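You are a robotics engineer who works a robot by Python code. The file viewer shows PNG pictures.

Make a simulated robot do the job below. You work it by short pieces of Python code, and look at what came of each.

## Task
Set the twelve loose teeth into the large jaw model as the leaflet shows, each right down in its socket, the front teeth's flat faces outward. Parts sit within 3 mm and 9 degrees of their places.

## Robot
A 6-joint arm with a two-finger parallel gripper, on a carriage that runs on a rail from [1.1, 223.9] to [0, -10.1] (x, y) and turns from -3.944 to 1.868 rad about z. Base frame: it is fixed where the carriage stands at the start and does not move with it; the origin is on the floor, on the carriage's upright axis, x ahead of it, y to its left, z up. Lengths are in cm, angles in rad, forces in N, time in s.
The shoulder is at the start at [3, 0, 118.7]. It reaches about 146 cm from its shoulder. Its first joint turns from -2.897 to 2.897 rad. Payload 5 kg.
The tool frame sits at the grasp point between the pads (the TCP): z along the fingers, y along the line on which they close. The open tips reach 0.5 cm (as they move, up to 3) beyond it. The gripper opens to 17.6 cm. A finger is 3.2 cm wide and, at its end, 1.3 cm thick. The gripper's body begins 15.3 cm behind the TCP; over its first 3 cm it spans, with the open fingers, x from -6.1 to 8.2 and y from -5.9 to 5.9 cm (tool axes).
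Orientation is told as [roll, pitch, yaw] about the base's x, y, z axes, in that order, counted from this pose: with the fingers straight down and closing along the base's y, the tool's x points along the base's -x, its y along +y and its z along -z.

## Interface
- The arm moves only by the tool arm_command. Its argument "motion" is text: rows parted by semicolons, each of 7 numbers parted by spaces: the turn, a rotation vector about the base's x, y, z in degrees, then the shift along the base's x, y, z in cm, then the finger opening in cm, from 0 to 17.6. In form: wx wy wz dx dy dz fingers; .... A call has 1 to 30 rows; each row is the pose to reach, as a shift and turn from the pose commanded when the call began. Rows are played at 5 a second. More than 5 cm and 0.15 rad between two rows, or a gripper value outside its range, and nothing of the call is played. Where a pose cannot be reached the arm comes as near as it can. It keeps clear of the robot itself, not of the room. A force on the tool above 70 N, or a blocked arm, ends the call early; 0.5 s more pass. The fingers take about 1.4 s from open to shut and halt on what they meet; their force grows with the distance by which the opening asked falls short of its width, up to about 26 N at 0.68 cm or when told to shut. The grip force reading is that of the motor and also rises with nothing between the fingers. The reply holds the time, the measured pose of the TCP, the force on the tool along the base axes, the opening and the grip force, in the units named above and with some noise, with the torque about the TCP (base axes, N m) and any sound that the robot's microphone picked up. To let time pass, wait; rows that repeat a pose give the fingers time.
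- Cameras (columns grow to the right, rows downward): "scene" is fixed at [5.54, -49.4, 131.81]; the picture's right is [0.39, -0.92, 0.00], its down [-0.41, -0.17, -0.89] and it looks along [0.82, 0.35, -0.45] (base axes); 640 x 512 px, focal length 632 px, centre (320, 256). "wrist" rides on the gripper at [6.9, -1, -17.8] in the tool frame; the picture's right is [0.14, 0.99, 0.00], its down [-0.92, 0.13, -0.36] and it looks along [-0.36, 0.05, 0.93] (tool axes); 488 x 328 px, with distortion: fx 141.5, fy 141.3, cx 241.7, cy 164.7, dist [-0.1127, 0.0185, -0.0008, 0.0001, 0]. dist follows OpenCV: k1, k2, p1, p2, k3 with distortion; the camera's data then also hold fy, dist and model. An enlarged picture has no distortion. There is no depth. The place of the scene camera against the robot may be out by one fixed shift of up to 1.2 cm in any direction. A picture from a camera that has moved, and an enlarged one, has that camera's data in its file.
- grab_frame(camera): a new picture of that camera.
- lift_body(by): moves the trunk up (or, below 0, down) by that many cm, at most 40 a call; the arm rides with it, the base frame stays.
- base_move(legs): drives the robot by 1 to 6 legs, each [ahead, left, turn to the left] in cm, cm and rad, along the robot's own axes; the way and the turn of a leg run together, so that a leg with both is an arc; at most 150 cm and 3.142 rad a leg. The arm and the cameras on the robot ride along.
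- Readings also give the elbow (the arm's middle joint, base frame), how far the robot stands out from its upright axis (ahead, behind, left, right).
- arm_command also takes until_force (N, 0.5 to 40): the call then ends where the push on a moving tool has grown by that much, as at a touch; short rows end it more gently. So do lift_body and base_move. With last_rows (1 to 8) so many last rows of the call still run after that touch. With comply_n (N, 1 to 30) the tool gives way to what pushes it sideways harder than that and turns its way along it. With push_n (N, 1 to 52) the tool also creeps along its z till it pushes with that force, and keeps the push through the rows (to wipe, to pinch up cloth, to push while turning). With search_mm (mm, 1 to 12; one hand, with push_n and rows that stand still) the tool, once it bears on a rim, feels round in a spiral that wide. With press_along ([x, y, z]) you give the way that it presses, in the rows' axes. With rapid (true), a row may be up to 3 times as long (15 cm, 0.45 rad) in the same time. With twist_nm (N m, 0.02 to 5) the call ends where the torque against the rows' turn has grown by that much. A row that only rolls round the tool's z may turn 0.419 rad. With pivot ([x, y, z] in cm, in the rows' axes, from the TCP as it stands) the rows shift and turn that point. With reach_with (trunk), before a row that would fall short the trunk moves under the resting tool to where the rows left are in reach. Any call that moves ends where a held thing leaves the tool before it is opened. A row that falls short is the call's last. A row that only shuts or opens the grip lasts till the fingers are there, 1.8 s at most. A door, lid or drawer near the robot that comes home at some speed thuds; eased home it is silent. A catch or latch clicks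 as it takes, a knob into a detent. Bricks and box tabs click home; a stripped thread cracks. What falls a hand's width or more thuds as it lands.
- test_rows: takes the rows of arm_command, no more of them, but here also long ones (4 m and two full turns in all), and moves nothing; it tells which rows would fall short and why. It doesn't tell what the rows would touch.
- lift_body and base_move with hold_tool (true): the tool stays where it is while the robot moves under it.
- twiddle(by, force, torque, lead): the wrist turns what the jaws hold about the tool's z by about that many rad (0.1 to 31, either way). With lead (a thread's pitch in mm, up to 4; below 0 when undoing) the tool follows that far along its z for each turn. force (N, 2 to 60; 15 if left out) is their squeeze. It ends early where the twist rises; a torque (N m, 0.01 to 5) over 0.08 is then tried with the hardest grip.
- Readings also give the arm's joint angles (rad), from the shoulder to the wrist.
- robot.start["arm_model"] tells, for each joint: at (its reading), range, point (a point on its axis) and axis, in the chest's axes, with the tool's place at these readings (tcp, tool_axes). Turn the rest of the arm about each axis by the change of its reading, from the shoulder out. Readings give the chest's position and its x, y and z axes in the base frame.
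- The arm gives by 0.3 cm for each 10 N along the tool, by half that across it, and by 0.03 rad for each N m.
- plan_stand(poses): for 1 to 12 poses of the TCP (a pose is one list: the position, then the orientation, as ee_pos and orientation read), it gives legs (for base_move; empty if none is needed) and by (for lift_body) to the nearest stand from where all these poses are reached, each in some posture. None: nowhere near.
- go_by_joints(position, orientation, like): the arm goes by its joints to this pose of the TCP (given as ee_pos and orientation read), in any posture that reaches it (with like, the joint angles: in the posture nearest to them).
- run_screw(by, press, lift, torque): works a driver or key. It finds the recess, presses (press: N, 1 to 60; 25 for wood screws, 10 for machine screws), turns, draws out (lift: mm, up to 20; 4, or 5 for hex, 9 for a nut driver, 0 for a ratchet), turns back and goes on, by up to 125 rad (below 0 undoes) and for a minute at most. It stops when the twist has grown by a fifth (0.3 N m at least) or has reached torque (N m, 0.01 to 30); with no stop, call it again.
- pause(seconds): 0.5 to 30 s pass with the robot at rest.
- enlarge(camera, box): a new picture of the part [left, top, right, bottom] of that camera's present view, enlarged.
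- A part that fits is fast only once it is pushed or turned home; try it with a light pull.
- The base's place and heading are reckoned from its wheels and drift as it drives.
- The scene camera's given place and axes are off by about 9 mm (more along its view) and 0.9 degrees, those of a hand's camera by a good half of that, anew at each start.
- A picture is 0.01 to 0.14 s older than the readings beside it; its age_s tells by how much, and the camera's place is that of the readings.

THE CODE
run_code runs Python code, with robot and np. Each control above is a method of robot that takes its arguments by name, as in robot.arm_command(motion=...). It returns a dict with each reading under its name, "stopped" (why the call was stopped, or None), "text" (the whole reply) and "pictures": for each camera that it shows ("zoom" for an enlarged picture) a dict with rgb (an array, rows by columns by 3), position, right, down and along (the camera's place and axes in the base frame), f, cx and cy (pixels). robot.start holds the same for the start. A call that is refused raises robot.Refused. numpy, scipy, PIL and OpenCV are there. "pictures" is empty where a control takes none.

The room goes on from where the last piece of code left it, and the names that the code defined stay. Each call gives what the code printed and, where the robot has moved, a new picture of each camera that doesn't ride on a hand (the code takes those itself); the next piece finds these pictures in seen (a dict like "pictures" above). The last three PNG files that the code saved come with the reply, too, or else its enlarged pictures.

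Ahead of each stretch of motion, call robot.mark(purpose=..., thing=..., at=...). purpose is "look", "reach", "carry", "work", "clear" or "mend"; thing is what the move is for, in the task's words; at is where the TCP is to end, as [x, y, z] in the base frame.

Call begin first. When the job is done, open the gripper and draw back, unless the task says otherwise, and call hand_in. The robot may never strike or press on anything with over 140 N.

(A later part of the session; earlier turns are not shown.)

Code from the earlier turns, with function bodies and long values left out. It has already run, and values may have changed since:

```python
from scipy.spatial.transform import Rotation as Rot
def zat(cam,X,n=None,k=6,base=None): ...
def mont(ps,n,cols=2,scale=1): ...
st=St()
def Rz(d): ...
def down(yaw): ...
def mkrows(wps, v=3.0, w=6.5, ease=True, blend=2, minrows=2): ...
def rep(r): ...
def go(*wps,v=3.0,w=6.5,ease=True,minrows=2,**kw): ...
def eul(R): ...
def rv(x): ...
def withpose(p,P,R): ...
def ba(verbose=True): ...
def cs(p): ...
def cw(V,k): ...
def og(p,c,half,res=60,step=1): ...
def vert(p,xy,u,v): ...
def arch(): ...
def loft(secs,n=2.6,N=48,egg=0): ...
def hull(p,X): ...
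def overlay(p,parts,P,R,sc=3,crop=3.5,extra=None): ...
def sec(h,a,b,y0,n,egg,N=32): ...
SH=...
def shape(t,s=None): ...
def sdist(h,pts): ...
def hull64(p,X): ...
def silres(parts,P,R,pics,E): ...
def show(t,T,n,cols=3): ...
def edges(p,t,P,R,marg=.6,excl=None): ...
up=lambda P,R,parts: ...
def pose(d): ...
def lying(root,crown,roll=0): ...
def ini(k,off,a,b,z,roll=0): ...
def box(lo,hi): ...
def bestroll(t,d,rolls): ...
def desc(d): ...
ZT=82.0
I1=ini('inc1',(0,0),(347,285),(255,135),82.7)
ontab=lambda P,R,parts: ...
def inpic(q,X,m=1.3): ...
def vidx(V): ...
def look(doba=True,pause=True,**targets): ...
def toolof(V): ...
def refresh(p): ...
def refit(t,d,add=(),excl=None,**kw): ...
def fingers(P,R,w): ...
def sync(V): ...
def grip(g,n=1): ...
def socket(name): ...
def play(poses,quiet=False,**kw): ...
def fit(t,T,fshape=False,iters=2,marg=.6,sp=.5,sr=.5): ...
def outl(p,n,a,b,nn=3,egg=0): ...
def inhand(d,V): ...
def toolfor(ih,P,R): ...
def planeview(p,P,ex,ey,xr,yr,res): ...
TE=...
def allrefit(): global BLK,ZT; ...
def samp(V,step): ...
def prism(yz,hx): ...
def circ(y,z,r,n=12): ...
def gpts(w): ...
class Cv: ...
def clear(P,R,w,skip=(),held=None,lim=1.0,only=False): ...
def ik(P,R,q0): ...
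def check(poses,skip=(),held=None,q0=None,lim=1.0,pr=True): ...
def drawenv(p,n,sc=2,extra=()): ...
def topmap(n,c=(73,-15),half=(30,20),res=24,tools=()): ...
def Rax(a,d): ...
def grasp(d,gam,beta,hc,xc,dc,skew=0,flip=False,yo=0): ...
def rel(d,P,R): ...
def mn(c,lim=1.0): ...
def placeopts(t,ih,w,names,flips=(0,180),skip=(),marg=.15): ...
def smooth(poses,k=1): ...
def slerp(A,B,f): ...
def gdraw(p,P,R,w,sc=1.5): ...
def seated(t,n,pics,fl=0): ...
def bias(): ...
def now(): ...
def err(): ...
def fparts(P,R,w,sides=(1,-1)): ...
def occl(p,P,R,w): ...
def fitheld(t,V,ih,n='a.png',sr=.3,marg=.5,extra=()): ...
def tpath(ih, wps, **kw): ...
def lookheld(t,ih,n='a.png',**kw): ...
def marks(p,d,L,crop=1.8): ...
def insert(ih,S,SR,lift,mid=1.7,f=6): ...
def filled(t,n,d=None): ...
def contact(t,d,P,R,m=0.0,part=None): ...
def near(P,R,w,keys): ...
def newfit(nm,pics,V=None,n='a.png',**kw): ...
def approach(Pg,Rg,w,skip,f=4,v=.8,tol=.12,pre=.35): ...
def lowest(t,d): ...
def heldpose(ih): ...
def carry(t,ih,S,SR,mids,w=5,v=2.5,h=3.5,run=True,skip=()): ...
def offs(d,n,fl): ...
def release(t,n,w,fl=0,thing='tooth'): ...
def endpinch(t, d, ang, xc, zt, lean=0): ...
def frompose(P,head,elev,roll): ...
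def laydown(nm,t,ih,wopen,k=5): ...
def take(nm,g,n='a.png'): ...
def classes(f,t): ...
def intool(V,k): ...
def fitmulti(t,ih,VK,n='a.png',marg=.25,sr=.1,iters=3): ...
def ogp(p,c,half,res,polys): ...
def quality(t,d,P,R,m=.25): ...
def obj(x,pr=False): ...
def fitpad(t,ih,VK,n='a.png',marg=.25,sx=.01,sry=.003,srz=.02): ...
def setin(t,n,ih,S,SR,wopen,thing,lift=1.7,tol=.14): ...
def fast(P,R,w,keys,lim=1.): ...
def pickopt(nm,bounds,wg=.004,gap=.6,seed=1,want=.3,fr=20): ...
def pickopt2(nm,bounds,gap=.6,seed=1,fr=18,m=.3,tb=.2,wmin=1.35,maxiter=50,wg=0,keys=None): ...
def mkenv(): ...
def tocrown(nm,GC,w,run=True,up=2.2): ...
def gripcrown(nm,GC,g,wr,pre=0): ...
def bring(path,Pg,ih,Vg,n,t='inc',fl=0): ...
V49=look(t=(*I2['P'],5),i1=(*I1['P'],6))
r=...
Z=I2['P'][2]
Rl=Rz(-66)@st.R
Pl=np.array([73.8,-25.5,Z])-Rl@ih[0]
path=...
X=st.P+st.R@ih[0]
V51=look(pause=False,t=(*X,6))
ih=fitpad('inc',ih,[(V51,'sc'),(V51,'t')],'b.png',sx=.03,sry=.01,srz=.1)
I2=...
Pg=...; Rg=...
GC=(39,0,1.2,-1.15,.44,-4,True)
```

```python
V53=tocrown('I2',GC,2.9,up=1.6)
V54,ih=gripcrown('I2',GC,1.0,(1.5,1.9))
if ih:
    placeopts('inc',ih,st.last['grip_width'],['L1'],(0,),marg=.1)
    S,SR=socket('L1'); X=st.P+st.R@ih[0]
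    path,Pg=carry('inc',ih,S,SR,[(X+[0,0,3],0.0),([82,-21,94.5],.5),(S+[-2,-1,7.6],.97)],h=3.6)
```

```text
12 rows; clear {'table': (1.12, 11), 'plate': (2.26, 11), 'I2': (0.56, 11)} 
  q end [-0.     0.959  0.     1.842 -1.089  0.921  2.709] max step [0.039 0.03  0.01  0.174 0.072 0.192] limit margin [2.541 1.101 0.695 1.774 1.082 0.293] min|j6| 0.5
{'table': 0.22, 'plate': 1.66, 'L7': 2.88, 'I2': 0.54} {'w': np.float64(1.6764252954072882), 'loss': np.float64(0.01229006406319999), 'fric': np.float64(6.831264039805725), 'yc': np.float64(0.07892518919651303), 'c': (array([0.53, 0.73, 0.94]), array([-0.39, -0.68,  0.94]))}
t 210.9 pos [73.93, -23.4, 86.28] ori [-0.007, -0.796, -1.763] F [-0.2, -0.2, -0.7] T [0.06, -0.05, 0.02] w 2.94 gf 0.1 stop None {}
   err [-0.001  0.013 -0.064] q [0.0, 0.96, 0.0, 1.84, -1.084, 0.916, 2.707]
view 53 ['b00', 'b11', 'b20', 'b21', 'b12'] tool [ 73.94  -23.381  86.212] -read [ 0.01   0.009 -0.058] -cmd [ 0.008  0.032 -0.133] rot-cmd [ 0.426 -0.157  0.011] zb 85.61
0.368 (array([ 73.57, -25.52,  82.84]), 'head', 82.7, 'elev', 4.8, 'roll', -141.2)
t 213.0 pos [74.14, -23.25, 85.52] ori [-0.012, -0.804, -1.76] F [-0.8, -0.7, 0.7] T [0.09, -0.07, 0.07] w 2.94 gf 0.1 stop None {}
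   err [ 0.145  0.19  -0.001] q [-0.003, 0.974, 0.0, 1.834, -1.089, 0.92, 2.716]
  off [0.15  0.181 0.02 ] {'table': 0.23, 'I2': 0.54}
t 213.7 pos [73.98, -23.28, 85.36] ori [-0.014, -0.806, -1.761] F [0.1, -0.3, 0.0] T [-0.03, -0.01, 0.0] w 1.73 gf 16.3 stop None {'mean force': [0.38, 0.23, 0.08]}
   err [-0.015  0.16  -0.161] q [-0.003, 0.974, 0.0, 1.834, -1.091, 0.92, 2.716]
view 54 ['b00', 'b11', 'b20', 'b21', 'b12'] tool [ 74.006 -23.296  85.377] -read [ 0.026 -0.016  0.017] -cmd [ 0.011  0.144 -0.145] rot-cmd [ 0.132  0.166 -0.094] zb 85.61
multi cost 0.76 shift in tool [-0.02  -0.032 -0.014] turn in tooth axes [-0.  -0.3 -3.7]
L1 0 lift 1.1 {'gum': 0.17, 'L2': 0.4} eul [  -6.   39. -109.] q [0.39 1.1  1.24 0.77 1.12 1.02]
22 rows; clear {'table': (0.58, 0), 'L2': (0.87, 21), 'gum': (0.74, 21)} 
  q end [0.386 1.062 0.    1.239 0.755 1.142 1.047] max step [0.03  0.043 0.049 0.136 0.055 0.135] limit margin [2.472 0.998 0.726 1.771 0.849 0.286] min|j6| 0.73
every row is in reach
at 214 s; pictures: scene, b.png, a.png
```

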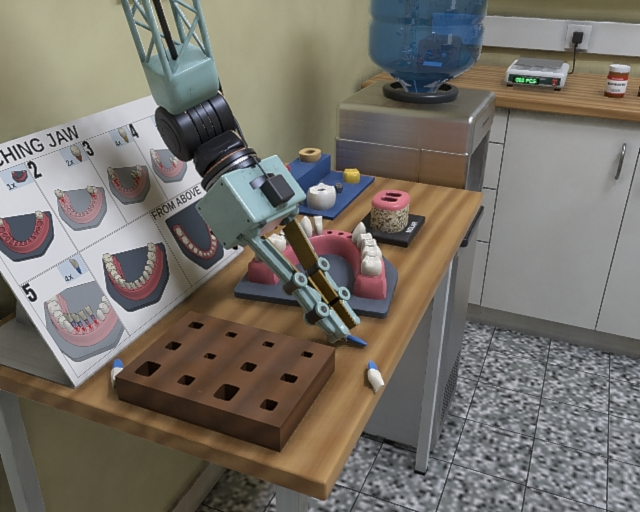

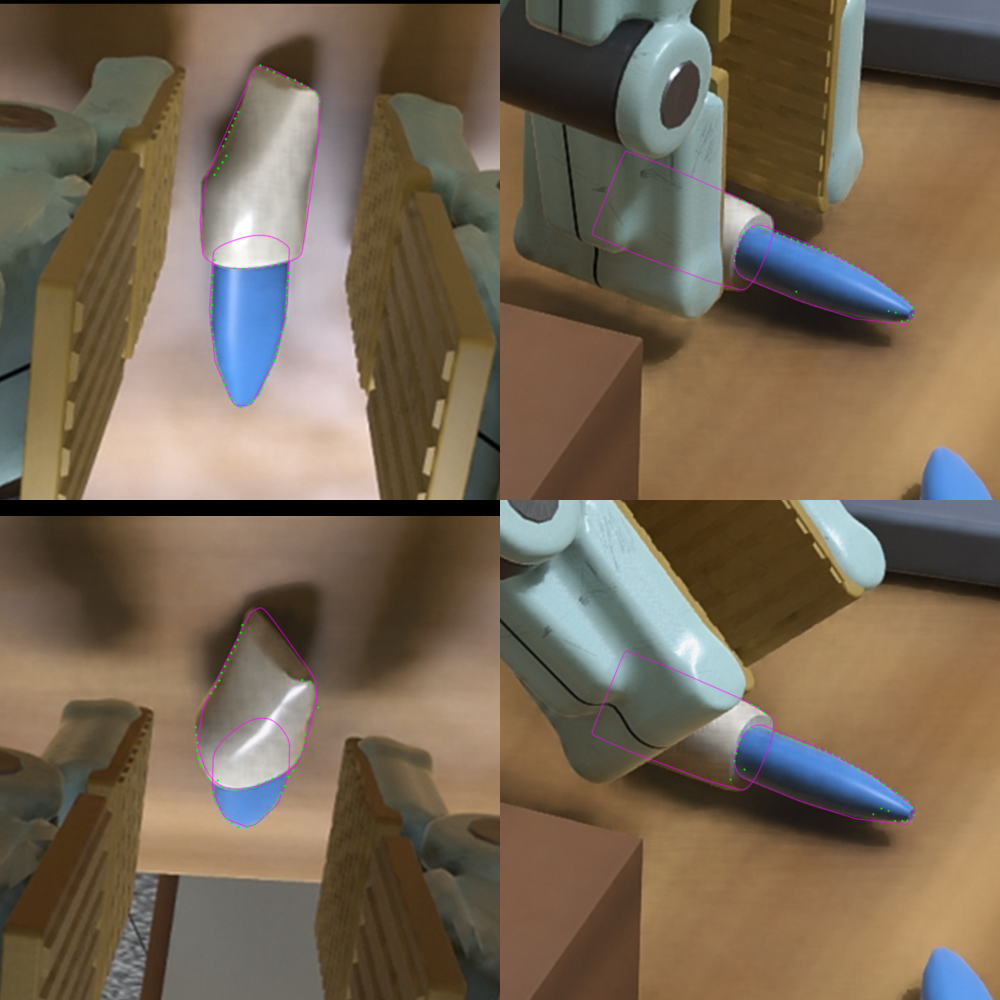

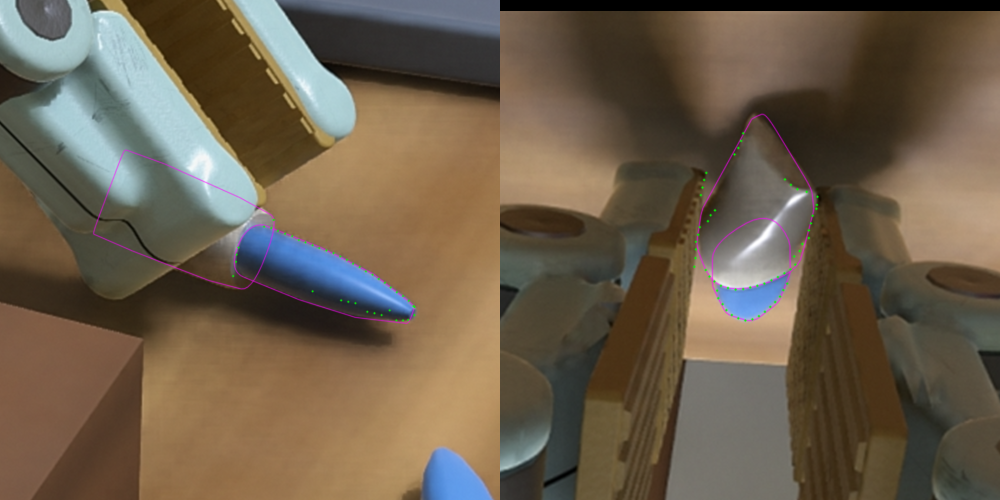

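```python
V55,ih=bring(path,Pg,ih,V54,'L1')
```

```text
t 218.6 pos [96.77, -15.56, 92.6] ori [-0.099, 0.688, -1.903] F [1.2, -0.3, 0.4] T [-0.04, 0.02, -0.02] w 1.73 gf 16.1 stop None {}
   err [ 0.155 -0.013 -0.081] q [0.386, 1.066, 0.0, 1.234, 0.756, 1.145, 1.049]
view 55 ['R2', 'b03', 'b12', 'b13', 'b22', 'b23', 'b02'] tool [ 96.758 -15.59   92.587] -read [-0.042 -0.05   0.017] -cmd [ 0.143 -0.043 -0.094] rot-cmd [0.039 0.156 0.03 ] zb 85.61
multi cost 0.448 shift in tool [-0.009  0.015 -0.003] turn in tooth axes [0.4 0.7 4.7]
to socket [ 0.14  -0.056  3.498] [0.874 0.031 4.711]
at 219 s; pictures: scene, a.png
```

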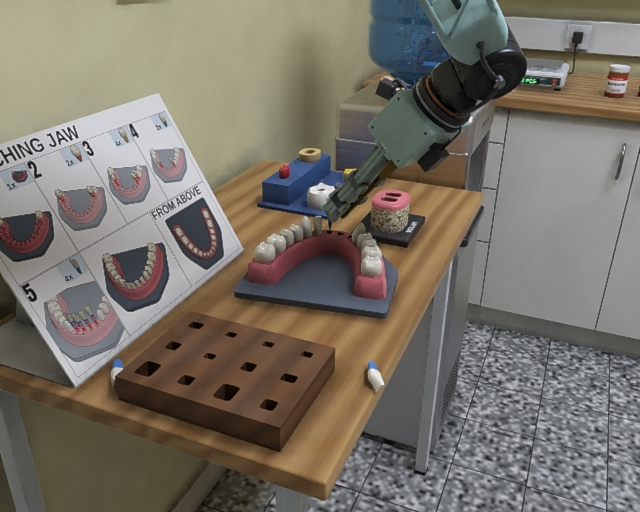

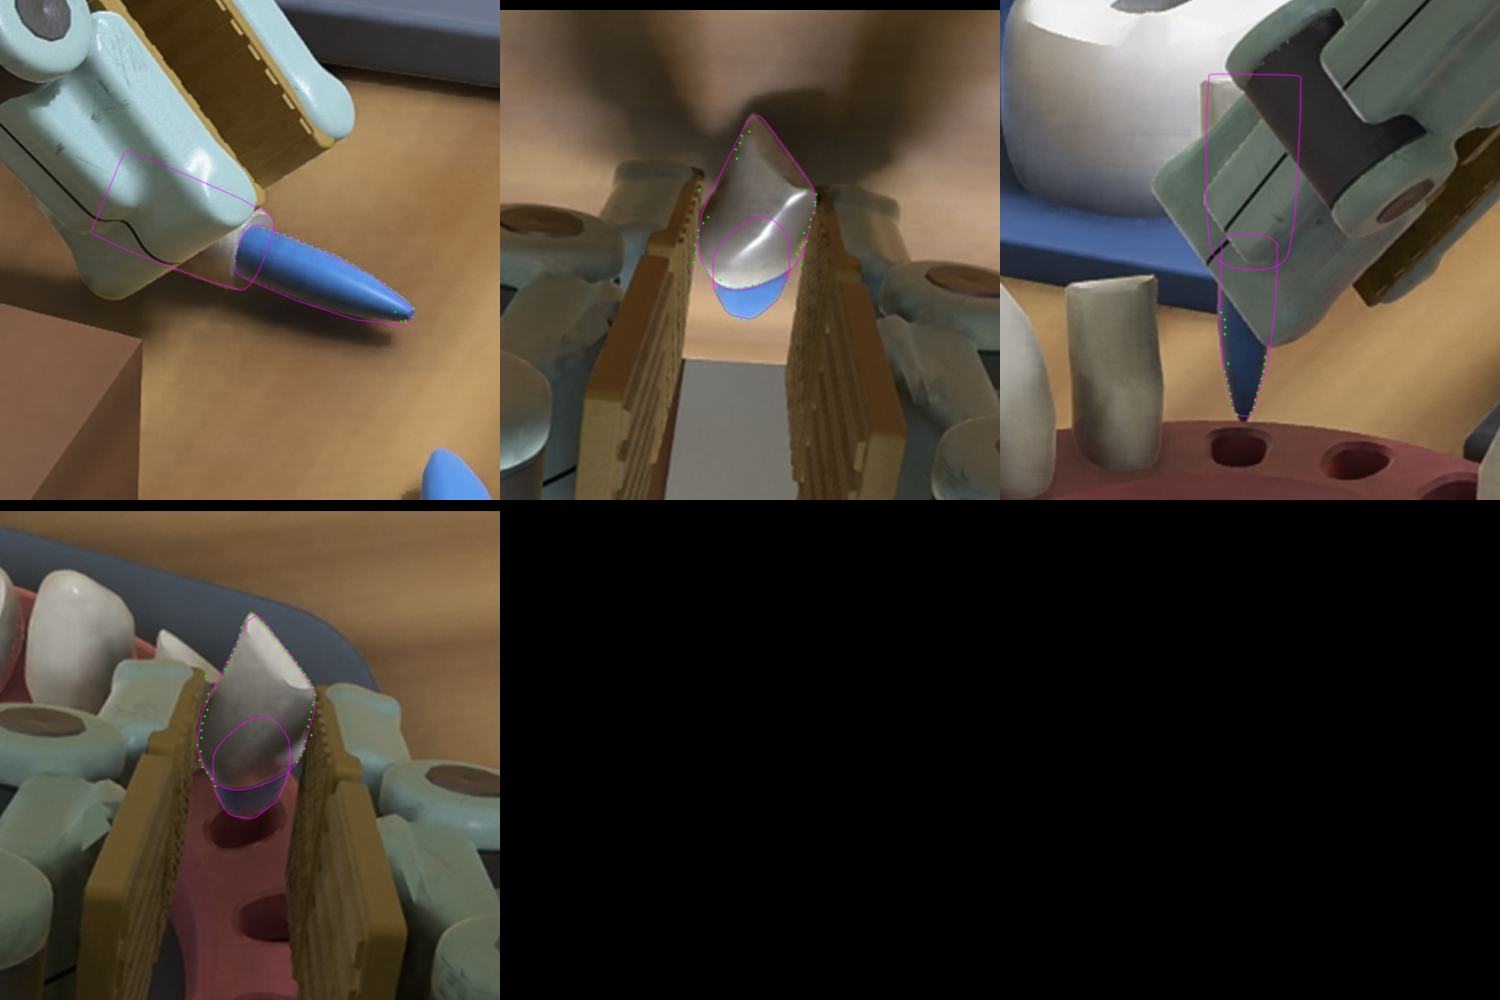

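```python
S,SR=socket('L1'); R_=ih[1]@Rax([0,1,0],-.9); ih=(ih[0]-2*ih[1][:,2]+2*R_[:,2],R_)
V56=setin('inc','L1',ih,S,SR,2.35,'incisor',lift=1.8,tol=.12)
```

```text
t 220.3 pos [96.44, -15.51, 90.91] ori [-0.104, 0.688, -1.986] F [-1.3, 0.2, -0.1] T [0.01, -0.06, 0.0] w 1.73 gf 16.1 stop None {}
   err [ 0.07  -0.018 -0.039] q [0.389, 1.059, 0.0, 1.299, 0.808, 1.066, 1.051]
  offset [-0.058 -0.042  1.834]
[-0.045 -0.032  1.846]
t 220.8 pos [96.44, -15.48, 90.91] ori [-0.103, 0.685, -1.985] F [-0.4, 0.1, 0.0] T [0.0, 0.01, -0.03] w 2.36 gf 0.0 stop None {'mean force': [-0.47, 0.05, 0.26]}
   err [ 0.07   0.012 -0.039] q [0.387, 1.059, 0.0, 1.299, 0.808, 1.065, 1.052]
view 56 ['b12', 'b13', 'b22', 'b23'] tool [ 96.51  -15.448  90.85 ] -read [ 0.07   0.032 -0.06 ] -cmd [ 0.139  0.044 -0.099] rot-cmd [ 0.059 -0.291 -0.082] zb 85.61
L1 cost 0.933 off [-0.036 -0.051  0.349] rot [ 1.1  0.6 -5.1]
at 221 s; pictures: scene, a.png
```

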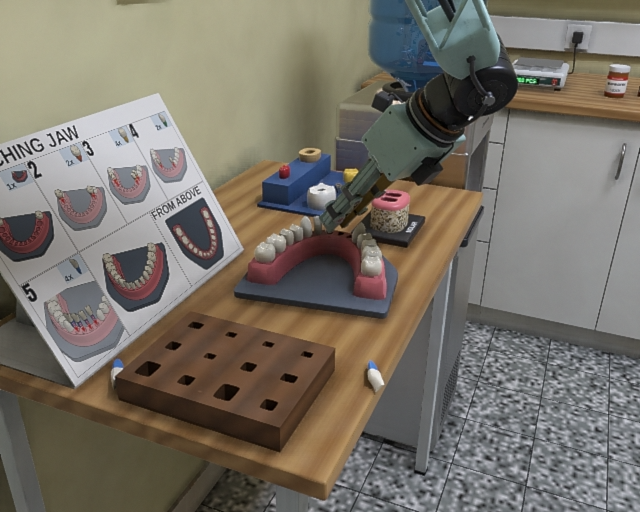

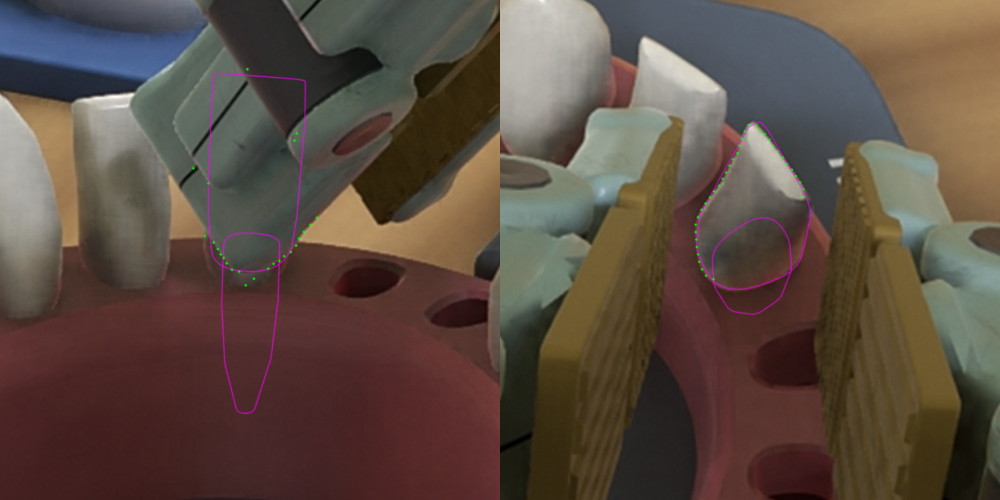

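```python
filled('inc','L1')
print(refit('inc',I1,[cw(V49,'i1')],marg=.2),desc(I1)); mkenv()
def endpinch2(t,d,ang,xc,zt,tilt):
    R=down(ang-90)@Rax([1,0,0],tilt); X=np.concatenate(shape(t))@d['R'].T+d['P']; y=X@R[:,1]
    tip=d['P']-d['R'][:,2]*SH[t][1]; P=tip-R[:,0]*xc-R[:,2]*2.4; P+=R[:,1]*((y.max()+y.min())/2-P@R[:,1])
    w=y.max()-y.min(); P-=R[:,2]*(zt-(gpts(w)@R.T+P)[:,2].min())/abs(R[2,2]); return P,R,w
for tilt in(0,2,-2):
    Pg,Rg,w=endpinch2('inc',I1,11,1.15,ZT+.1,tilt); print(tilt,Rg[:,2],clear(Pg,Rg,w+.7),contact('inc',I1,Pg,Rg)[:2],ik(Pg,Rg,[0,.7,0,2.3,0,.2,1.4]))
Pg,Rg,w=endpinch2('inc',I1,11,1.15,ZT+.1,2); WO=w+.8
Hh=Pg+[0,.1,2.0]
path=smooth(mkrows([(st.P+[0,-.5,3.6],None,None),([78,-6,96],slerp(st.R,Rg,.8),None),([66,-2,94],Rg,None),(Hh+[.5,.3,5],Rg,None),(Hh+[0,.3,2.5],Rg,None),(Hh,Rg,None)]))
path=[(P,R,2.35 if i<4 else WO) for i,(P,R,g) in enumerate(path)]
Q=check(path,lim=3)
```

```text
0.314 (array([54.85, -1.53, 82.68]), 'head', -139.7, 'elev', 2.4, 'roll', 170.7)
0 [ 0.  0. -1.] {'table': 0.1, 'block': 0.72, 'leaf': 0.35, 'I1': 0.34} (array([1.002, 2.684, 2.483]), array([-0.975, -2.684,  2.798])) [ 0.027  0.704  0.     2.401 -0.     0.036  1.352]
2 [-0.034 -0.007 -0.999] {'table': 0.09, 'block': 0.77, 'leaf': 0.35, 'I1': 0.32} (array([1.002, 2.677, 2.514]), array([-0.988, -2.667,  2.809])) [ 0.022  0.706  0.     2.375 -0.077  0.095  1.434]
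-2 [ 0.034  0.007 -0.999] {'table': 0.09, 'block': 0.72, 'leaf': 0.4, 'I1': 0.34} (array([1.002, 2.688, 2.702]), array([-0.975, -2.687,  2.83 ])) [ 0.032  0.699  0.     2.428 -0.383 -0.021  1.73 ]
20 rows; clear {'gum': (1.38, 0), 'R3': (1.74, 0), 'L3': (2.06, 0), 'L2': (1.14, 0), 'L1': (0.23, 0), 'block': (0.99, 19), 'leaf': (1.11, 19), 'I1': (0.88, 19), 'table': (2.09, 19)} 
  q end [ 0.02   0.668  0.     2.374 -0.055  0.133  1.414] max step [0.044 0.048 0.076 0.102 0.064 0.055] limit margin [2.471 1.    0.191 2.054 0.924 1.588] min|j6| 0.13
at 221 s; pictures: none, as the robot has not moved
```

```python
Pg,Rg,w=endpinch2('inc',I1,12,1.15,ZT+.1,3.5); WO=w+.8; print(clear(Pg,Rg,WO),contact('inc',I1,Pg,Rg)[:2])
Hh=Pg+[0,.1,2.0]
path=smooth(mkrows([(st.P+[0,-.5,3.6],None,None),([78,-6,96],slerp(st.R,Rg,.8),None),([66,-2,94],Rg,None),(Hh+[.5,.3,5],Rg,None),(Hh+[0,.3,2.5],Rg,None),(Hh,Rg,None)]))
path=[(P,R,2.35 if i<4 else WO) for i,(P,R,g) in enumerate(path)]
Q=check(path,lim=3)
robot.mark(purpose='reach',thing='last incisor between block and leaflet',at=Pg.tolist())
play(path)
V57=look(t=(*I1['P'],4.5)); V57['sc']=zat('scene',I1['P']+[0,0,1]); V57['sc2']=zat('scene',socket('L1')[0]+[0,0,1])
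mont([gdraw(cw(V57,'t'),*toolof(V57),V57['w']),overlay(cw(V57,'t'),shape('inc'),I1['P'],I1['R'])],'a.png')
show('inc',[seated('inc',n,[cs(V57['sc2'])]) for n in('L2','L1')],'b.png',2)
```

```text
{'table': 0.08, 'block': 0.76, 'leaf': 0.31, 'I1': 0.38} (array([1.   , 2.686, 2.537]), array([-0.912, -2.674,  2.837]))
20 rows; clear {'gum': (1.38, 0), 'R3': (1.74, 0), 'L3': (2.06, 0), 'L2': (1.14, 0), 'L1': (0.23, 0), 'leaf': (1.09, 19), 'block': (0.87, 19), 'I1': (1.05, 19), 'table': (2.08, 19)} 
  q end [ 0.016  0.671  0.     2.354 -0.078  0.176  1.422] max step [0.045 0.047 0.073 0.102 0.059 0.052] limit margin [2.471 1.    0.211 2.054 0.924 1.58 ] min|j6| 0.18
t 225.3 pos [54.8, -1.13, 87.07] ori [-0.059, 0.004, -1.364] F [-0.3, 0.5, 0.1] T [-0.02, -0.02, -0.01] w 6.16 gf 0.1 stop None {}
   err [-0.071  0.086 -0.194] q [0.014, 0.675, 0.0, 2.353, -0.061, 0.173, 1.41]
view 57 ['b02', 'b03', 'b11', 'b12', 'b13', 'b21', 'b22'] tool [54.915 -1.061 87.104] -read [0.115 0.069 0.024] -cmd [ 0.044  0.156 -0.16 ] rot-cmd [ 0.08  -0.133 -0.074] zb 85.61
L2 cost 0.173 off [ 0.002 -0.001  0.08 ] rot [-0.2 -0.4  0.4]
L1 cost 0.261 off [-0.008  0.023  0.066] rot [-0.   0.2  0.4]
at 226 s; pictures: scene, a.png, b.png
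```

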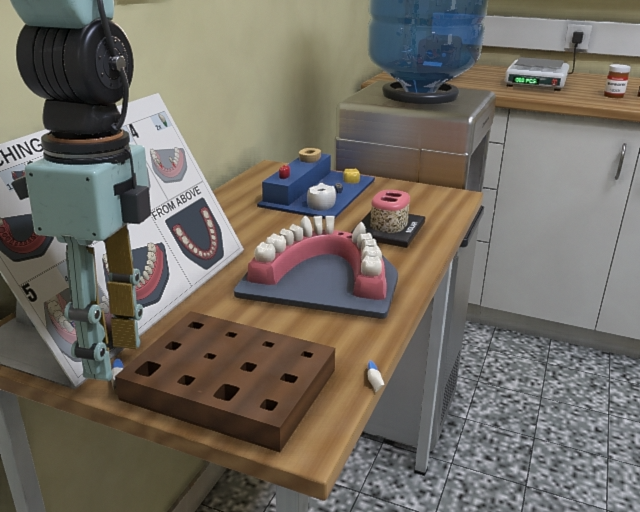

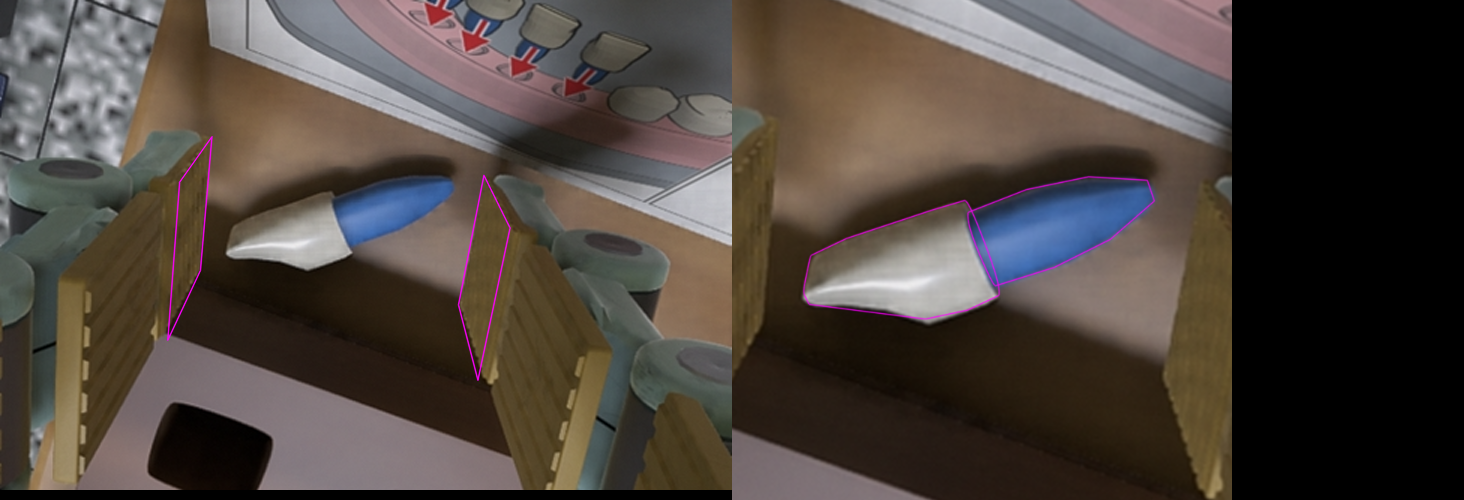

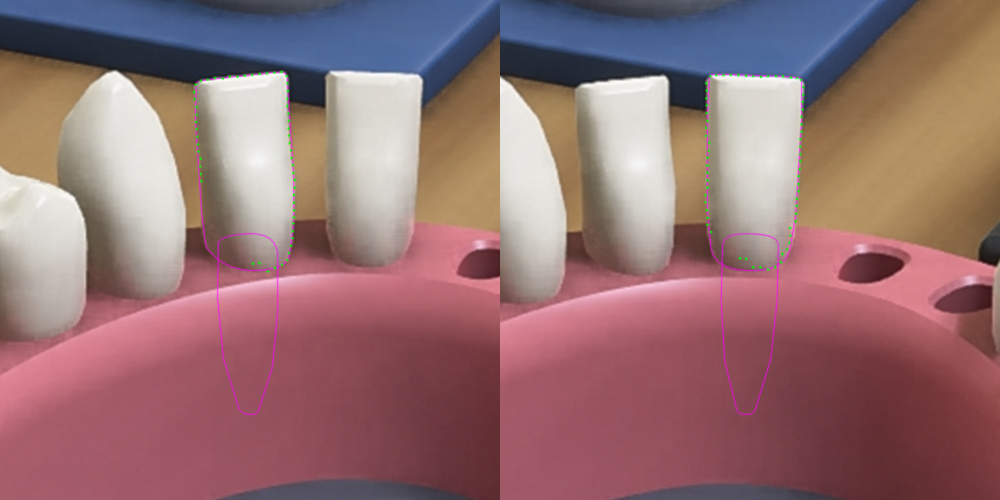

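```python
r=approach(Pg+[0,0,.05],Rg,None,(),v=.6,f=3,pre=.3)
c=contact('inc',I1,*now()); print(c[:2])
if c[0][2]<2.7 and c[0][0]<1.3:
    r=grip(4.95); V58=look(pause=False,t=(*I1['P'],4.5)); V58['sc']=zat('scene',I1['P'])
    ih=fitpad('inc',rel(I1,*toolof(V58)),[(V58,'t')],marg=.35,sx=.05,sry=.02,srz=.2)
```

```text
t 227.3 pos [54.88, -1.38, 85.55] ori [-0.059, 0.002, -1.364] F [-0.1, -0.3, 0.4] T [0.0, 0.03, -0.01] w 6.16 gf 0.0 stop None {}
   err [ 0.035  0.03  -0.16 ] q [0.019, 0.705, 0.0, 2.354, -0.077, 0.141, 1.421]
t 228.0 pos [54.81, -1.39, 85.41] ori [-0.059, 0.002, -1.364] F [-0.6, -0.1, -1.0] T [-0.03, 0.02, 0.0] w 6.16 gf 0.0 stop None {}
   err [ 0.089  0.025 -0.04 ] q [0.019, 0.705, 0.0, 2.358, -0.082, 0.136, 1.424]
  off [ 0.054 -0.004  0.12 ] {'table': 0.25, 'block': 0.77, 'leaf': 0.34, 'I1': 0.34}
(array([1.016, 2.636, 2.718]), array([-0.928, -2.712,  2.848]))
at 228 s; pictures: scene
```

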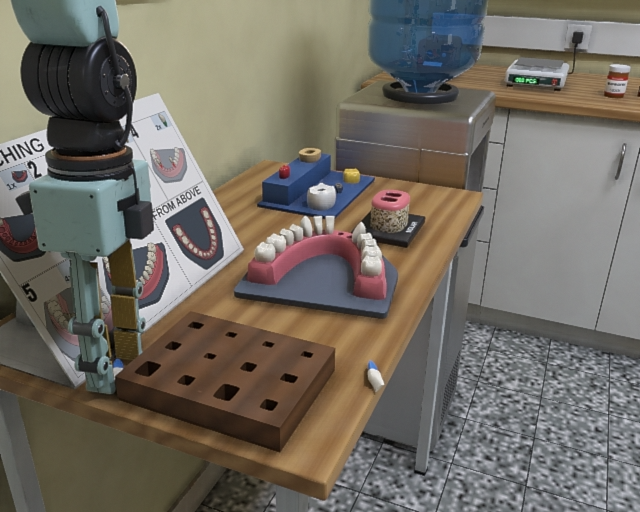

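```python
r=go((st.P+[0,0,-.2],None,None),v=.2,ease=False,until_force=3)
c=contact('inc',I1,*now()); print(c[:2])
r=grip(4.95); V58=look(pause=False,t=(*I1['P'],4.5)); V58['sc']=zat('scene',I1['P'])
ih=fitpad('inc',rel(I1,*toolof(V58)),[(V58,'t')],marg=.35,sx=.05,sry=.02,srz=.2)
```

```text
t 228.7 pos [54.71, -1.41, 85.09] ori [-0.059, 0.002, -1.362] F [0.3, 0.0, 0.1] T [-0.03, 0.0, 0.02] w 6.16 gf 0.2 stop None {}
   err [-0.011  0.005 -0.16 ] q [0.021, 0.71, 0.0, 2.36, -0.086, 0.129, 1.428]
(array([1.011, 2.721, 2.392]), array([-0.889, -2.646,  2.814]))
t 229.6 pos [54.69, -1.41, 85.1] ori [-0.059, 0.002, -1.364] F [-0.7, 0.4, -0.3] T [0.0, 0.01, -0.05] w 5.23 gf 7.0 stop None {'mean force': [-0.2, 0.43, 0.12]}
   err [-0.031  0.005 -0.15 ] q [0.021, 0.71, 0.0, 2.36, -0.086, 0.129, 1.428]
view 58 ['b12', 'b13', 'b22', 'b02', 'b03'] tool [54.655 -1.431 85.177] -read [-0.035 -0.021  0.077] -cmd [-0.066 -0.016 -0.074] rot-cmd [ 0.092 -0.1   -0.141] zb 85.61
pad cost 0.344 shift in tool [-0.051 -0.232 -0.107] turn in tooth axes [ 5.1 -5.3  3.9]
at 230 s; pictures: scene, a.png
```

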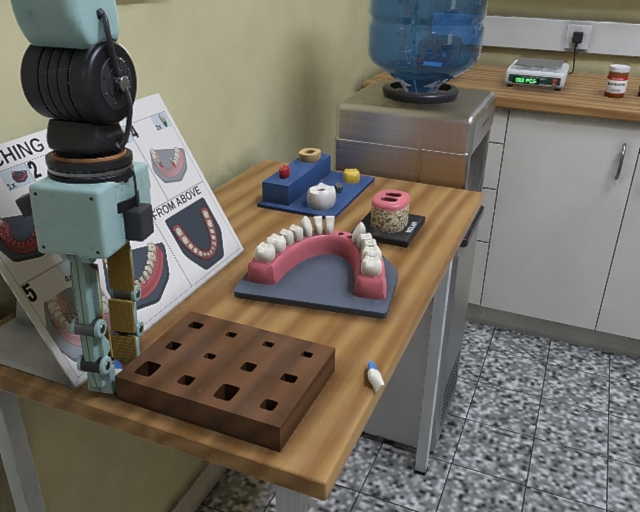

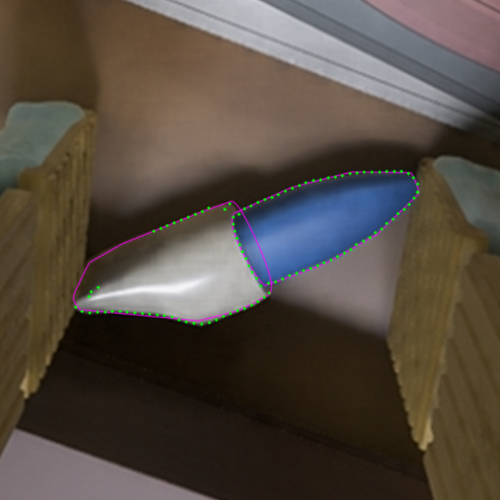

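```python
d=heldpose(ih); print(desc(d),contact('inc',d,*now())[:2])
d=frompose([*d['P'][:2],82.68],desc(d)[2],2.4,172); ih=rel(d,*now())
del TE['I1']; mkenv(); X=st.P+st.R@ih[0]; Z=82.68
Rl=Rz(-94-desc(d)[2])@st.R; Pl=np.array([76,-26,Z])-Rl@ih[0]
path=tpath(ih,[(X+[0,.3,1.5],None,None),(X+[1.5,.6,4.5],None,None),([68,-3,Z+5],None,None),([74,-14,Z+4.6],slerp(st.R,Rl,.7),None),([75.7,-25,Z+3],Rl,None),([76,-26,Z+1.5],None,None),([76,-26,Z+.6],None,None)],v=2.2)
check(path,held=('inc',*ih,r['grip_width']),lim=3)
robot.mark(purpose='carry',thing='incisor, to where its crown can be gripped',at=Pl.tolist()); play(path)
X=st.P+st.R@ih[0]; V59=look(pause=False,t=(*X,4.5)); V59['sc']=zat('scene',X); ih=fitmulti('inc',ih,[(V59,'sc'),(V59,'t')],'b.png',marg=.35); print(desc(heldpose(ih)),lowest('inc',heldpose(ih)),clear(*now(),5.23))
```

```text
(array([54.64, -1.63, 82.8 ]), 'head', -135.3, 'elev', -3.5, 'roll', 174.6) (array([1.221, 2.558, 2.104]), array([-1.223, -2.617,  2.037]))
22 rows; clear {'table': (0.39, 0), 'block': (0.82, 0), 'leaf': (0.51, 0), 'plate': (0.81, 21), 'gum': (2.32, 21), 'I4': (2.86, 21)} 
  q end [ 0.317  0.847  0.     1.8   -0.117  0.517  0.426] max step [0.026 0.026 0.048 0.019 0.045 0.103] limit margin [2.546 1.213 0.206 2.745 1.473 1.566] min|j6| 0.13
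t 234.6 pos [75.82, -26.1, 85.73] ori [-0.056, 0.004, -0.641] F [0.2, -0.2, -0.3] T [0.0, 0.07, -0.03] w 5.23 gf 7.4 stop None {}
   err [-0.063 -0.265 -0.046] q [0.319, 0.85, 0.0, 1.796, -0.112, 0.522, 0.419]
view 59 ['R1', 'b21'] tool [ 75.78  -26.025  85.692] -read [-0.04   0.075 -0.038] -cmd [-0.104 -0.19  -0.084] rot-cmd [ 0.355  0.055 -0.034] zb 85.61
multi cost 0.316 shift in tool [-0.051 -0.029 -0.041] turn in tooth axes [-1.1 -0.6 -1.6]
(array([ 75.92, -26.23,  83.24]), 'head', -95.0, 'elev', 1.8, 'roll', 170.4) 82.5675746901057 {'table': 0.54, 'plate': 0.93}
at 235 s; pictures: scene, b.png
```

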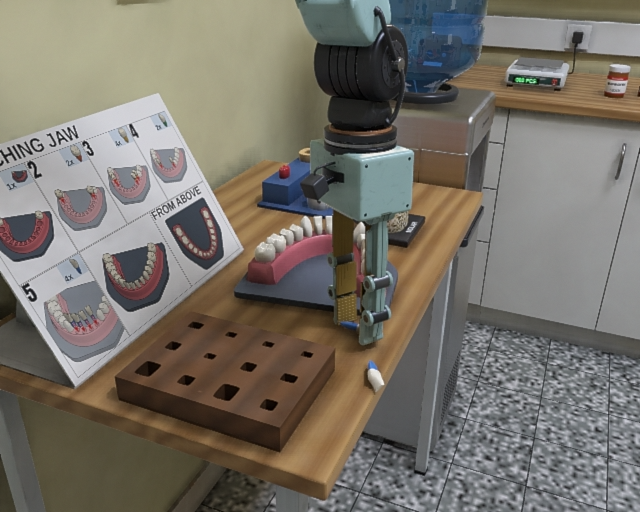

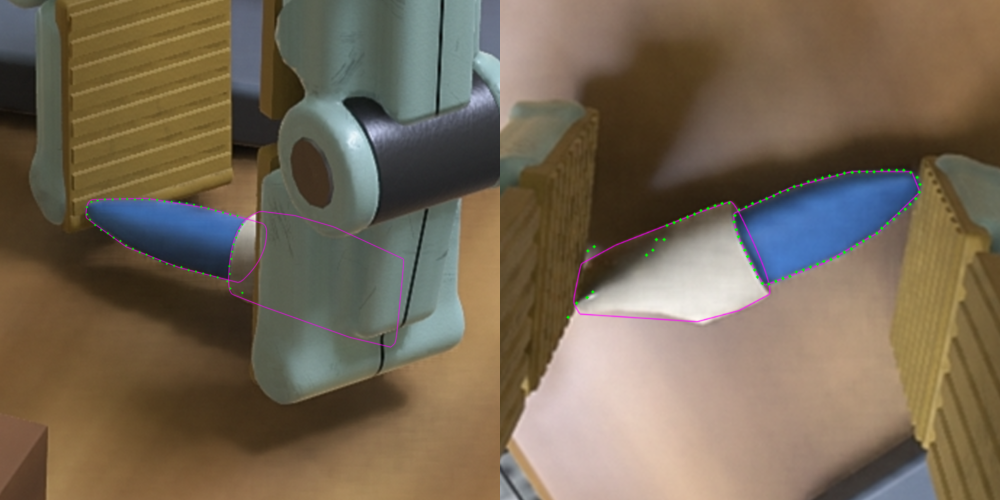

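```python
V60,I1=laydown('I1','inc',(ih[0]+[0,0,.06],ih[1]),5.95,4.5)
for GC in[(11,0,1.15,-1.25,.45,0),(11,-2,1.15,-1.28,.45,0),(11,0,1.15,-1.25,.45,3)]:
    Pg,Rg=grasp(I1,*GC); print(clear(Pg,Rg,2.7,lim=3),quality('inc',I1,Pg,Rg)); placeopts('inc',rel(I1,Pg,Rg),1.7,['R1'],(0,),marg=.1)
GC=(11,0,1.15,-1.25,.45,0); tocrown('I1',GC,2.7,run=False,up=2.6)
```

```text
t 235.3 pos [75.63, -25.98, 85.35] ori [-0.061, 0.006, -0.639] F [0.8, -1.4, -0.2] T [0.02, -0.02, 0.0] w 5.23 gf 6.8 stop None {}
   err [-0.253 -0.145  0.   ] q [0.319, 0.853, 0.0, 1.798, -0.113, 0.517, 0.421]
lowest 82.12897749268942
t 235.9 pos [75.64, -25.98, 85.33] ori [-0.061, 0.006, -0.639] F [0.1, -0.8, -0.6] T [-0.01, 0.0, -0.02] w 5.95 gf 0.1 stop None {'mean force': [-0.31, 0.15, -0.24]}
   err [-0.243 -0.145 -0.02 ] q [0.319, 0.853, 0.0, 1.798, -0.113, 0.517, 0.421]
view 60 ['R1', 'b21'] tool [ 75.761 -25.994  85.331] -read [ 0.121 -0.014  0.001] -cmd [-0.122 -0.158 -0.018] rot-cmd [0.213 0.248 0.023] zb 85.61
I1 cost 0.299 [ 75.89 -26.18  82.71] head -94.5 elev 3.0 roll 169.8 moved [ 0.174 -0.063 -0.09 ]
{'table': 0.26, 'plate': 1.89, 'I4': 1.58, 'I1': 0.51} {'w': np.float64(1.6765234781993863), 'loss': np.float64(0.03533453999011238), 'fric': np.float64(4.828069765957681), 'yc': np.float64(-0.014787842709340804), 'c': (array([ 0.2 , -0.77,  0.94]), array([-0.22,  0.83,  0.97]))}
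R1 0 lift 1.7 {'R3': 0.15, 'L1': 0.95} eul [  0. -11.  97.] q [ 0.24  1.04  1.19  0.21  0.99 -2.07]
{'table': 0.21, 'plate': 1.82, 'I4': 1.59, 'I1': 0.52} {'w': np.float64(1.6746759157718611), 'loss': np.float64(0.03303229713836098), 'fric': np.float64(5.367373363110682), 'yc': np.float64(-0.012796803166244597), 'c': (array([ 0.16, -0.78,  0.94]), array([-0.22,  0.83,  0.97]))}
R1 0 lift 1.7 {'R3': 0.16} eul [  0. -11.  95.] q [ 0.24  1.03  1.2   0.22  0.98 -2.04]
{'table': 0.25, 'plate': 1.85, 'I4': 1.75, 'I1': 0.49} {'w': np.float64(1.7213429254971095), 'loss': np.float64(0.06408613505106109), 'fric': np.float64(8.289760819037719), 'yc': np.float64(-0.013931202696947753), 'c': (array([ 0.16, -0.78,  0.94]), array([-0.22,  0.82,  1.25]))}
R1 0 lift 1.8 {'R3': 0.17, 'L1': 0.95} eul [ -3. -11.  98.] q [ 0.25  1.01  1.25  0.25  0.91 -2.11]
21 rows; clear {'table': (0.65, 0), 'plate': (0.57, 0), 'gum': (2.12, 0), 'I4': (1.87, 20), 'I1': (0.19, 0)} 
  q end [0.721 1.317 0.    1.25  0.897 1.684 0.452] max step [0.028 0.033 0.049 0.112 0.087 0.076] limit margin [2.141 0.742 0.766 1.965 0.321 2.547] min|j6| 0.52
{'table': 0.26, 'plate': 1.89, 'I4': 1.58, 'I1': 0.51} {'w': np.float64(1.6765234781993863), 'loss': np.float64(0.03533453999011238), 'fric': np.float64(4.828069765957681), 'yc': np.float64(-0.014787842709340804), 'c': (array([ 0.2 , -0.77,  0.94]), array([-0.22,  0.83,  0.97]))}
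at 236 s; pictures: scene, a.png
```

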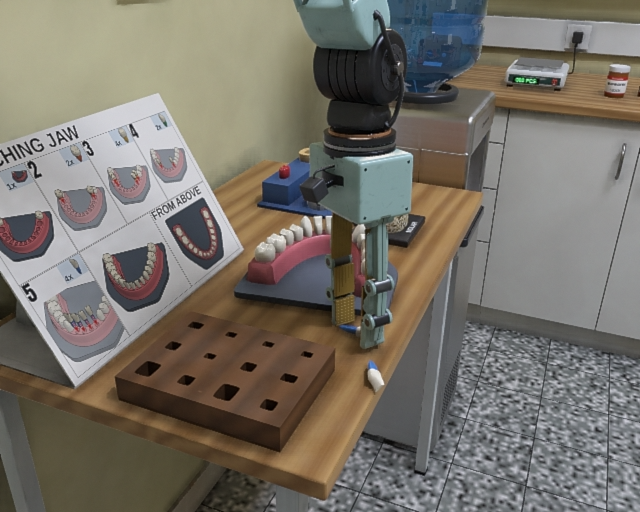

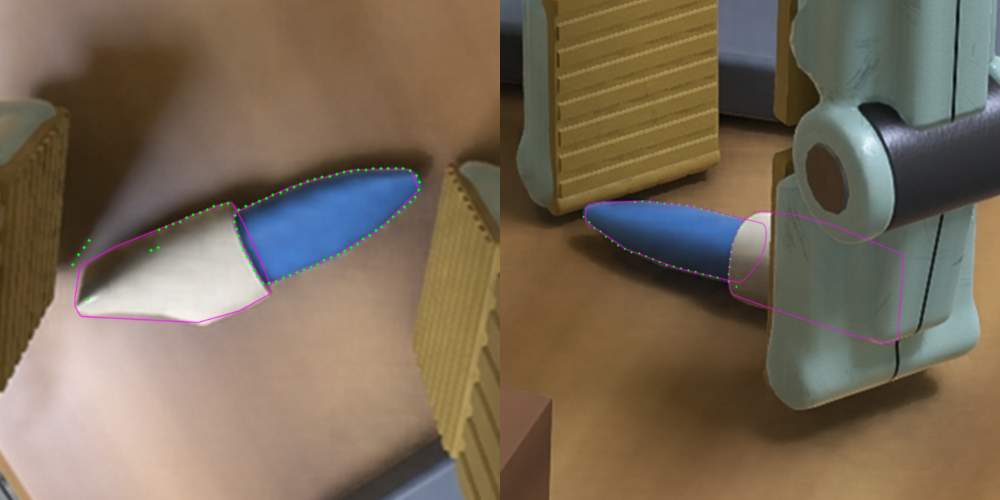

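```python
print(st.P,st.g,eul(st.R))
print(list(TE.keys()))
```

```text
[ 75.883 -25.835  85.35 ] 5.95 [-0.061  0.    -0.641]
['I4', 'L6', 'R6', 'L7', 'R7', 'R5', 'L4', 'L5', 'R4', 'R3', 'L3', 'L2', 'L1', 'I1']
at 236 s; pictures: none, as the robot has not moved
```

```python
GC=(11,0,1.15,-1.25,.45,0)
V61=tocrown('I1',GC,2.7,up=2.6)
```

```text
21 rows; clear {'table': (0.65, 0), 'plate': (0.57, 0), 'gum': (2.12, 0), 'I4': (1.87, 20), 'I1': (0.19, 0)} 
  q end [0.721 1.317 0.    1.25  0.897 1.684 0.452] max step [0.028 0.033 0.049 0.112 0.087 0.076] limit margin [2.141 0.742 0.766 1.965 0.321 2.547] min|j6| 0.52
{'table': 0.26, 'plate': 1.89, 'I4': 1.58, 'I1': 0.51} {'w': np.float64(1.6765234781993863), 'loss': np.float64(0.03533453999011238), 'fric': np.float64(4.828069765957681), 'yc': np.float64(-0.014787842709340804), 'c': (array([ 0.2 , -0.77,  0.94]), array([-0.22,  0.83,  0.97]))}
t 240.5 pos [75.84, -29.61, 85.43] ori [0.018, 1.332, -1.627] F [-0.2, 0.7, -0.5] T [0.04, -0.01, -0.01] w 2.63 gf 0.1 stop None {}
   err [ 0.196 -0.266 -0.028] q [0.721, 1.325, 0.0, 1.239, 0.899, 1.695, 0.452]
view 61 ['b02', 'b03', 'b11', 'b12', 'b13', 'b20', 'b21', 'b22', 'b23'] tool [ 75.754 -29.551  85.435] -read [-0.076  0.059 -0.005] -cmd [ 0.11  -0.206 -0.023] rot-cmd [ 0.258 -0.287  0.108] zb 85.6
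0.213 (array([ 75.91, -26.18,  82.69]), 'head', -94.3, 'elev', 2.6, 'roll', 170.7)
at 241 s; pictures: scene, b.png
```

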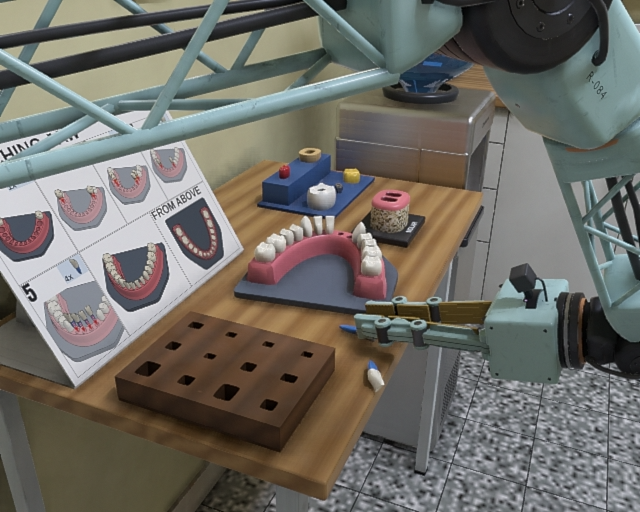

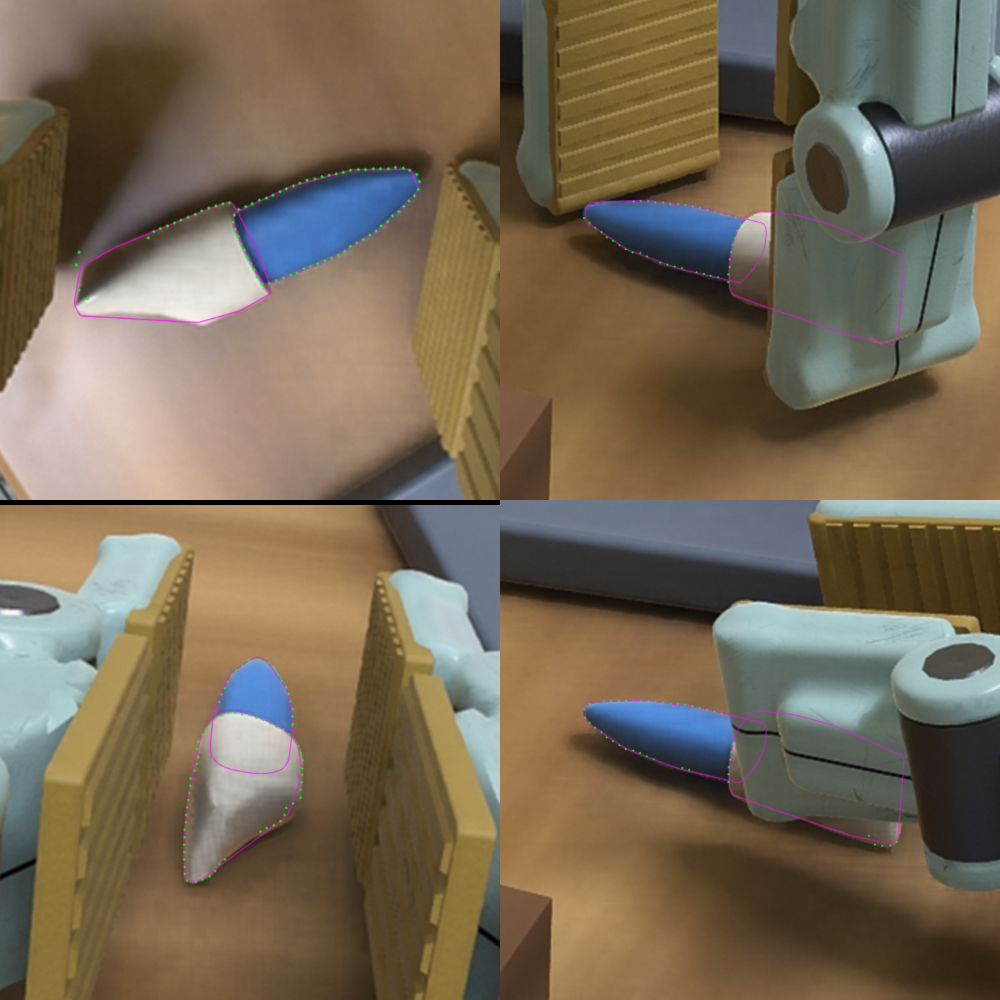

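```python
V62,ih=gripcrown('I1',GC,1.0,(1.5,1.9))
if ih is not None:
    placeopts('inc',ih,st.last['grip_width'],['R1'],(0,),marg=.1)
```

```text
t 242.3 pos [75.43, -29.23, 84.53] ori [0.02, 1.334, -1.626] F [0.1, 0.1, -0.6] T [-0.02, -0.02, 0.0] w 2.63 gf 0.0 stop None {}
   err [-0.155 -0.002 -0.006] q [0.721, 1.333, 0.0, 1.243, 0.899, 1.684, 0.442]
  off [-0.297  0.181  0.003] {'table': 0.23, 'I1': 0.17}
t 243.1 pos [75.43, -29.23, 84.54] ori [0.02, 1.334, -1.626] F [0.4, 0.1, -0.1] T [-0.03, -0.03, 0.01] w 1.8 gf 20.2 stop None {'mean force': [0.37, -0.04, 0.11]}
   err [-0.155 -0.002  0.004] q [0.721, 1.332, 0.0, 1.243, 0.899, 1.684, 0.442]
view 62 ['b02', 'b03', 'b11', 'b12', 'b13', 'b20', 'b21', 'b22', 'b23'] tool [ 75.522 -29.239  84.497] -read [ 0.092 -0.009 -0.043] -cmd [-0.063 -0.012 -0.039] rot-cmd [ 0.009 -0.262 -0.029] zb 85.61
multi cost 0.398 shift in tool [ 0.036 -0.095 -0.018] turn in tooth axes [-1.2 -1.4 -0.1]
R1 0 lift 1.8 {'R3': 0.16, 'L1': 0.94} eul [ -1. -12.  97.] q [ 0.25  1.03  1.21  0.25  0.97 -2.09]
at 243 s; pictures: scene, a.png
```

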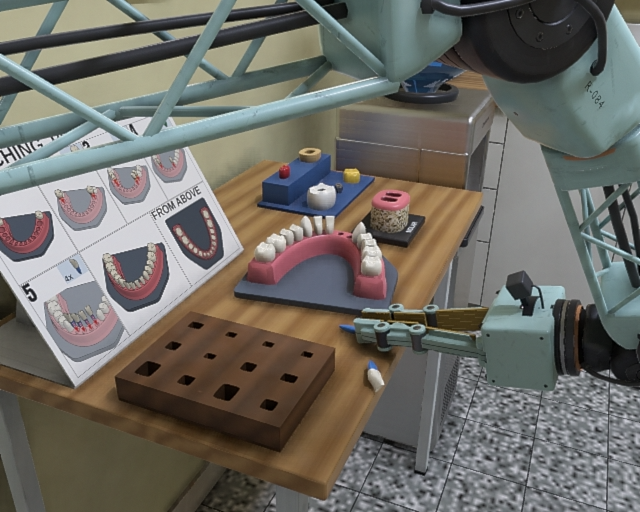

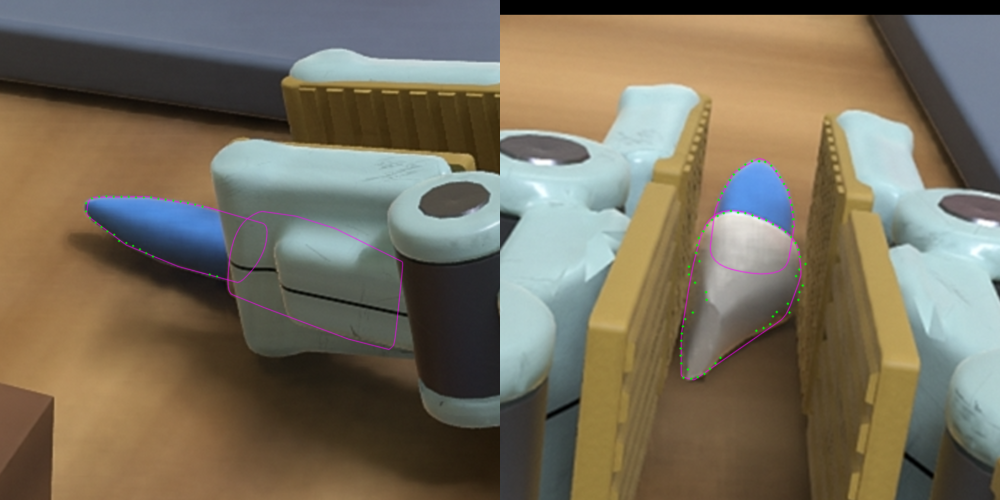

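```python
S,SR=socket('R1')
def E(r,p,y):
    return Rot.from_euler('xyz',[r,p,y],degrees=True).as_matrix()@down(0)
print(np.degrees(eul(E(1,40,-50))))
X=st.P+st.R@ih[0]; print(X,S)
path,Pg=carry('inc',ih,S,SR,[(X+[0,0,2.5],0),([80,-24,90],E(0,42,-62)),([87,-20,93.5],E(0,12,-10)),([93.5,-16.5,94.5],E(0,-5,50))],w=7.5)
print(len(path))
```

```text
[  1.  40. -50.]
[ 75.863 -26.166  82.764] [ 97.344 -15.203  86.638]
33 rows; clear {'table': (0.46, 0), 'I4': (1.98, 0), 'L1': (0.94, 32), 'R3': (0.97, 32), 'gum': (0.64, 32)} 
  q end [ 0.249  0.998  0.     1.208  0.245  1.006 -2.081] max step [0.044 0.037 0.045 0.083 0.078 0.155] limit margin [2.141 0.727 1.125 1.962 0.314 0.921] min|j6| 0.82
33
at 243 s; pictures: none, as the robot has not moved
```

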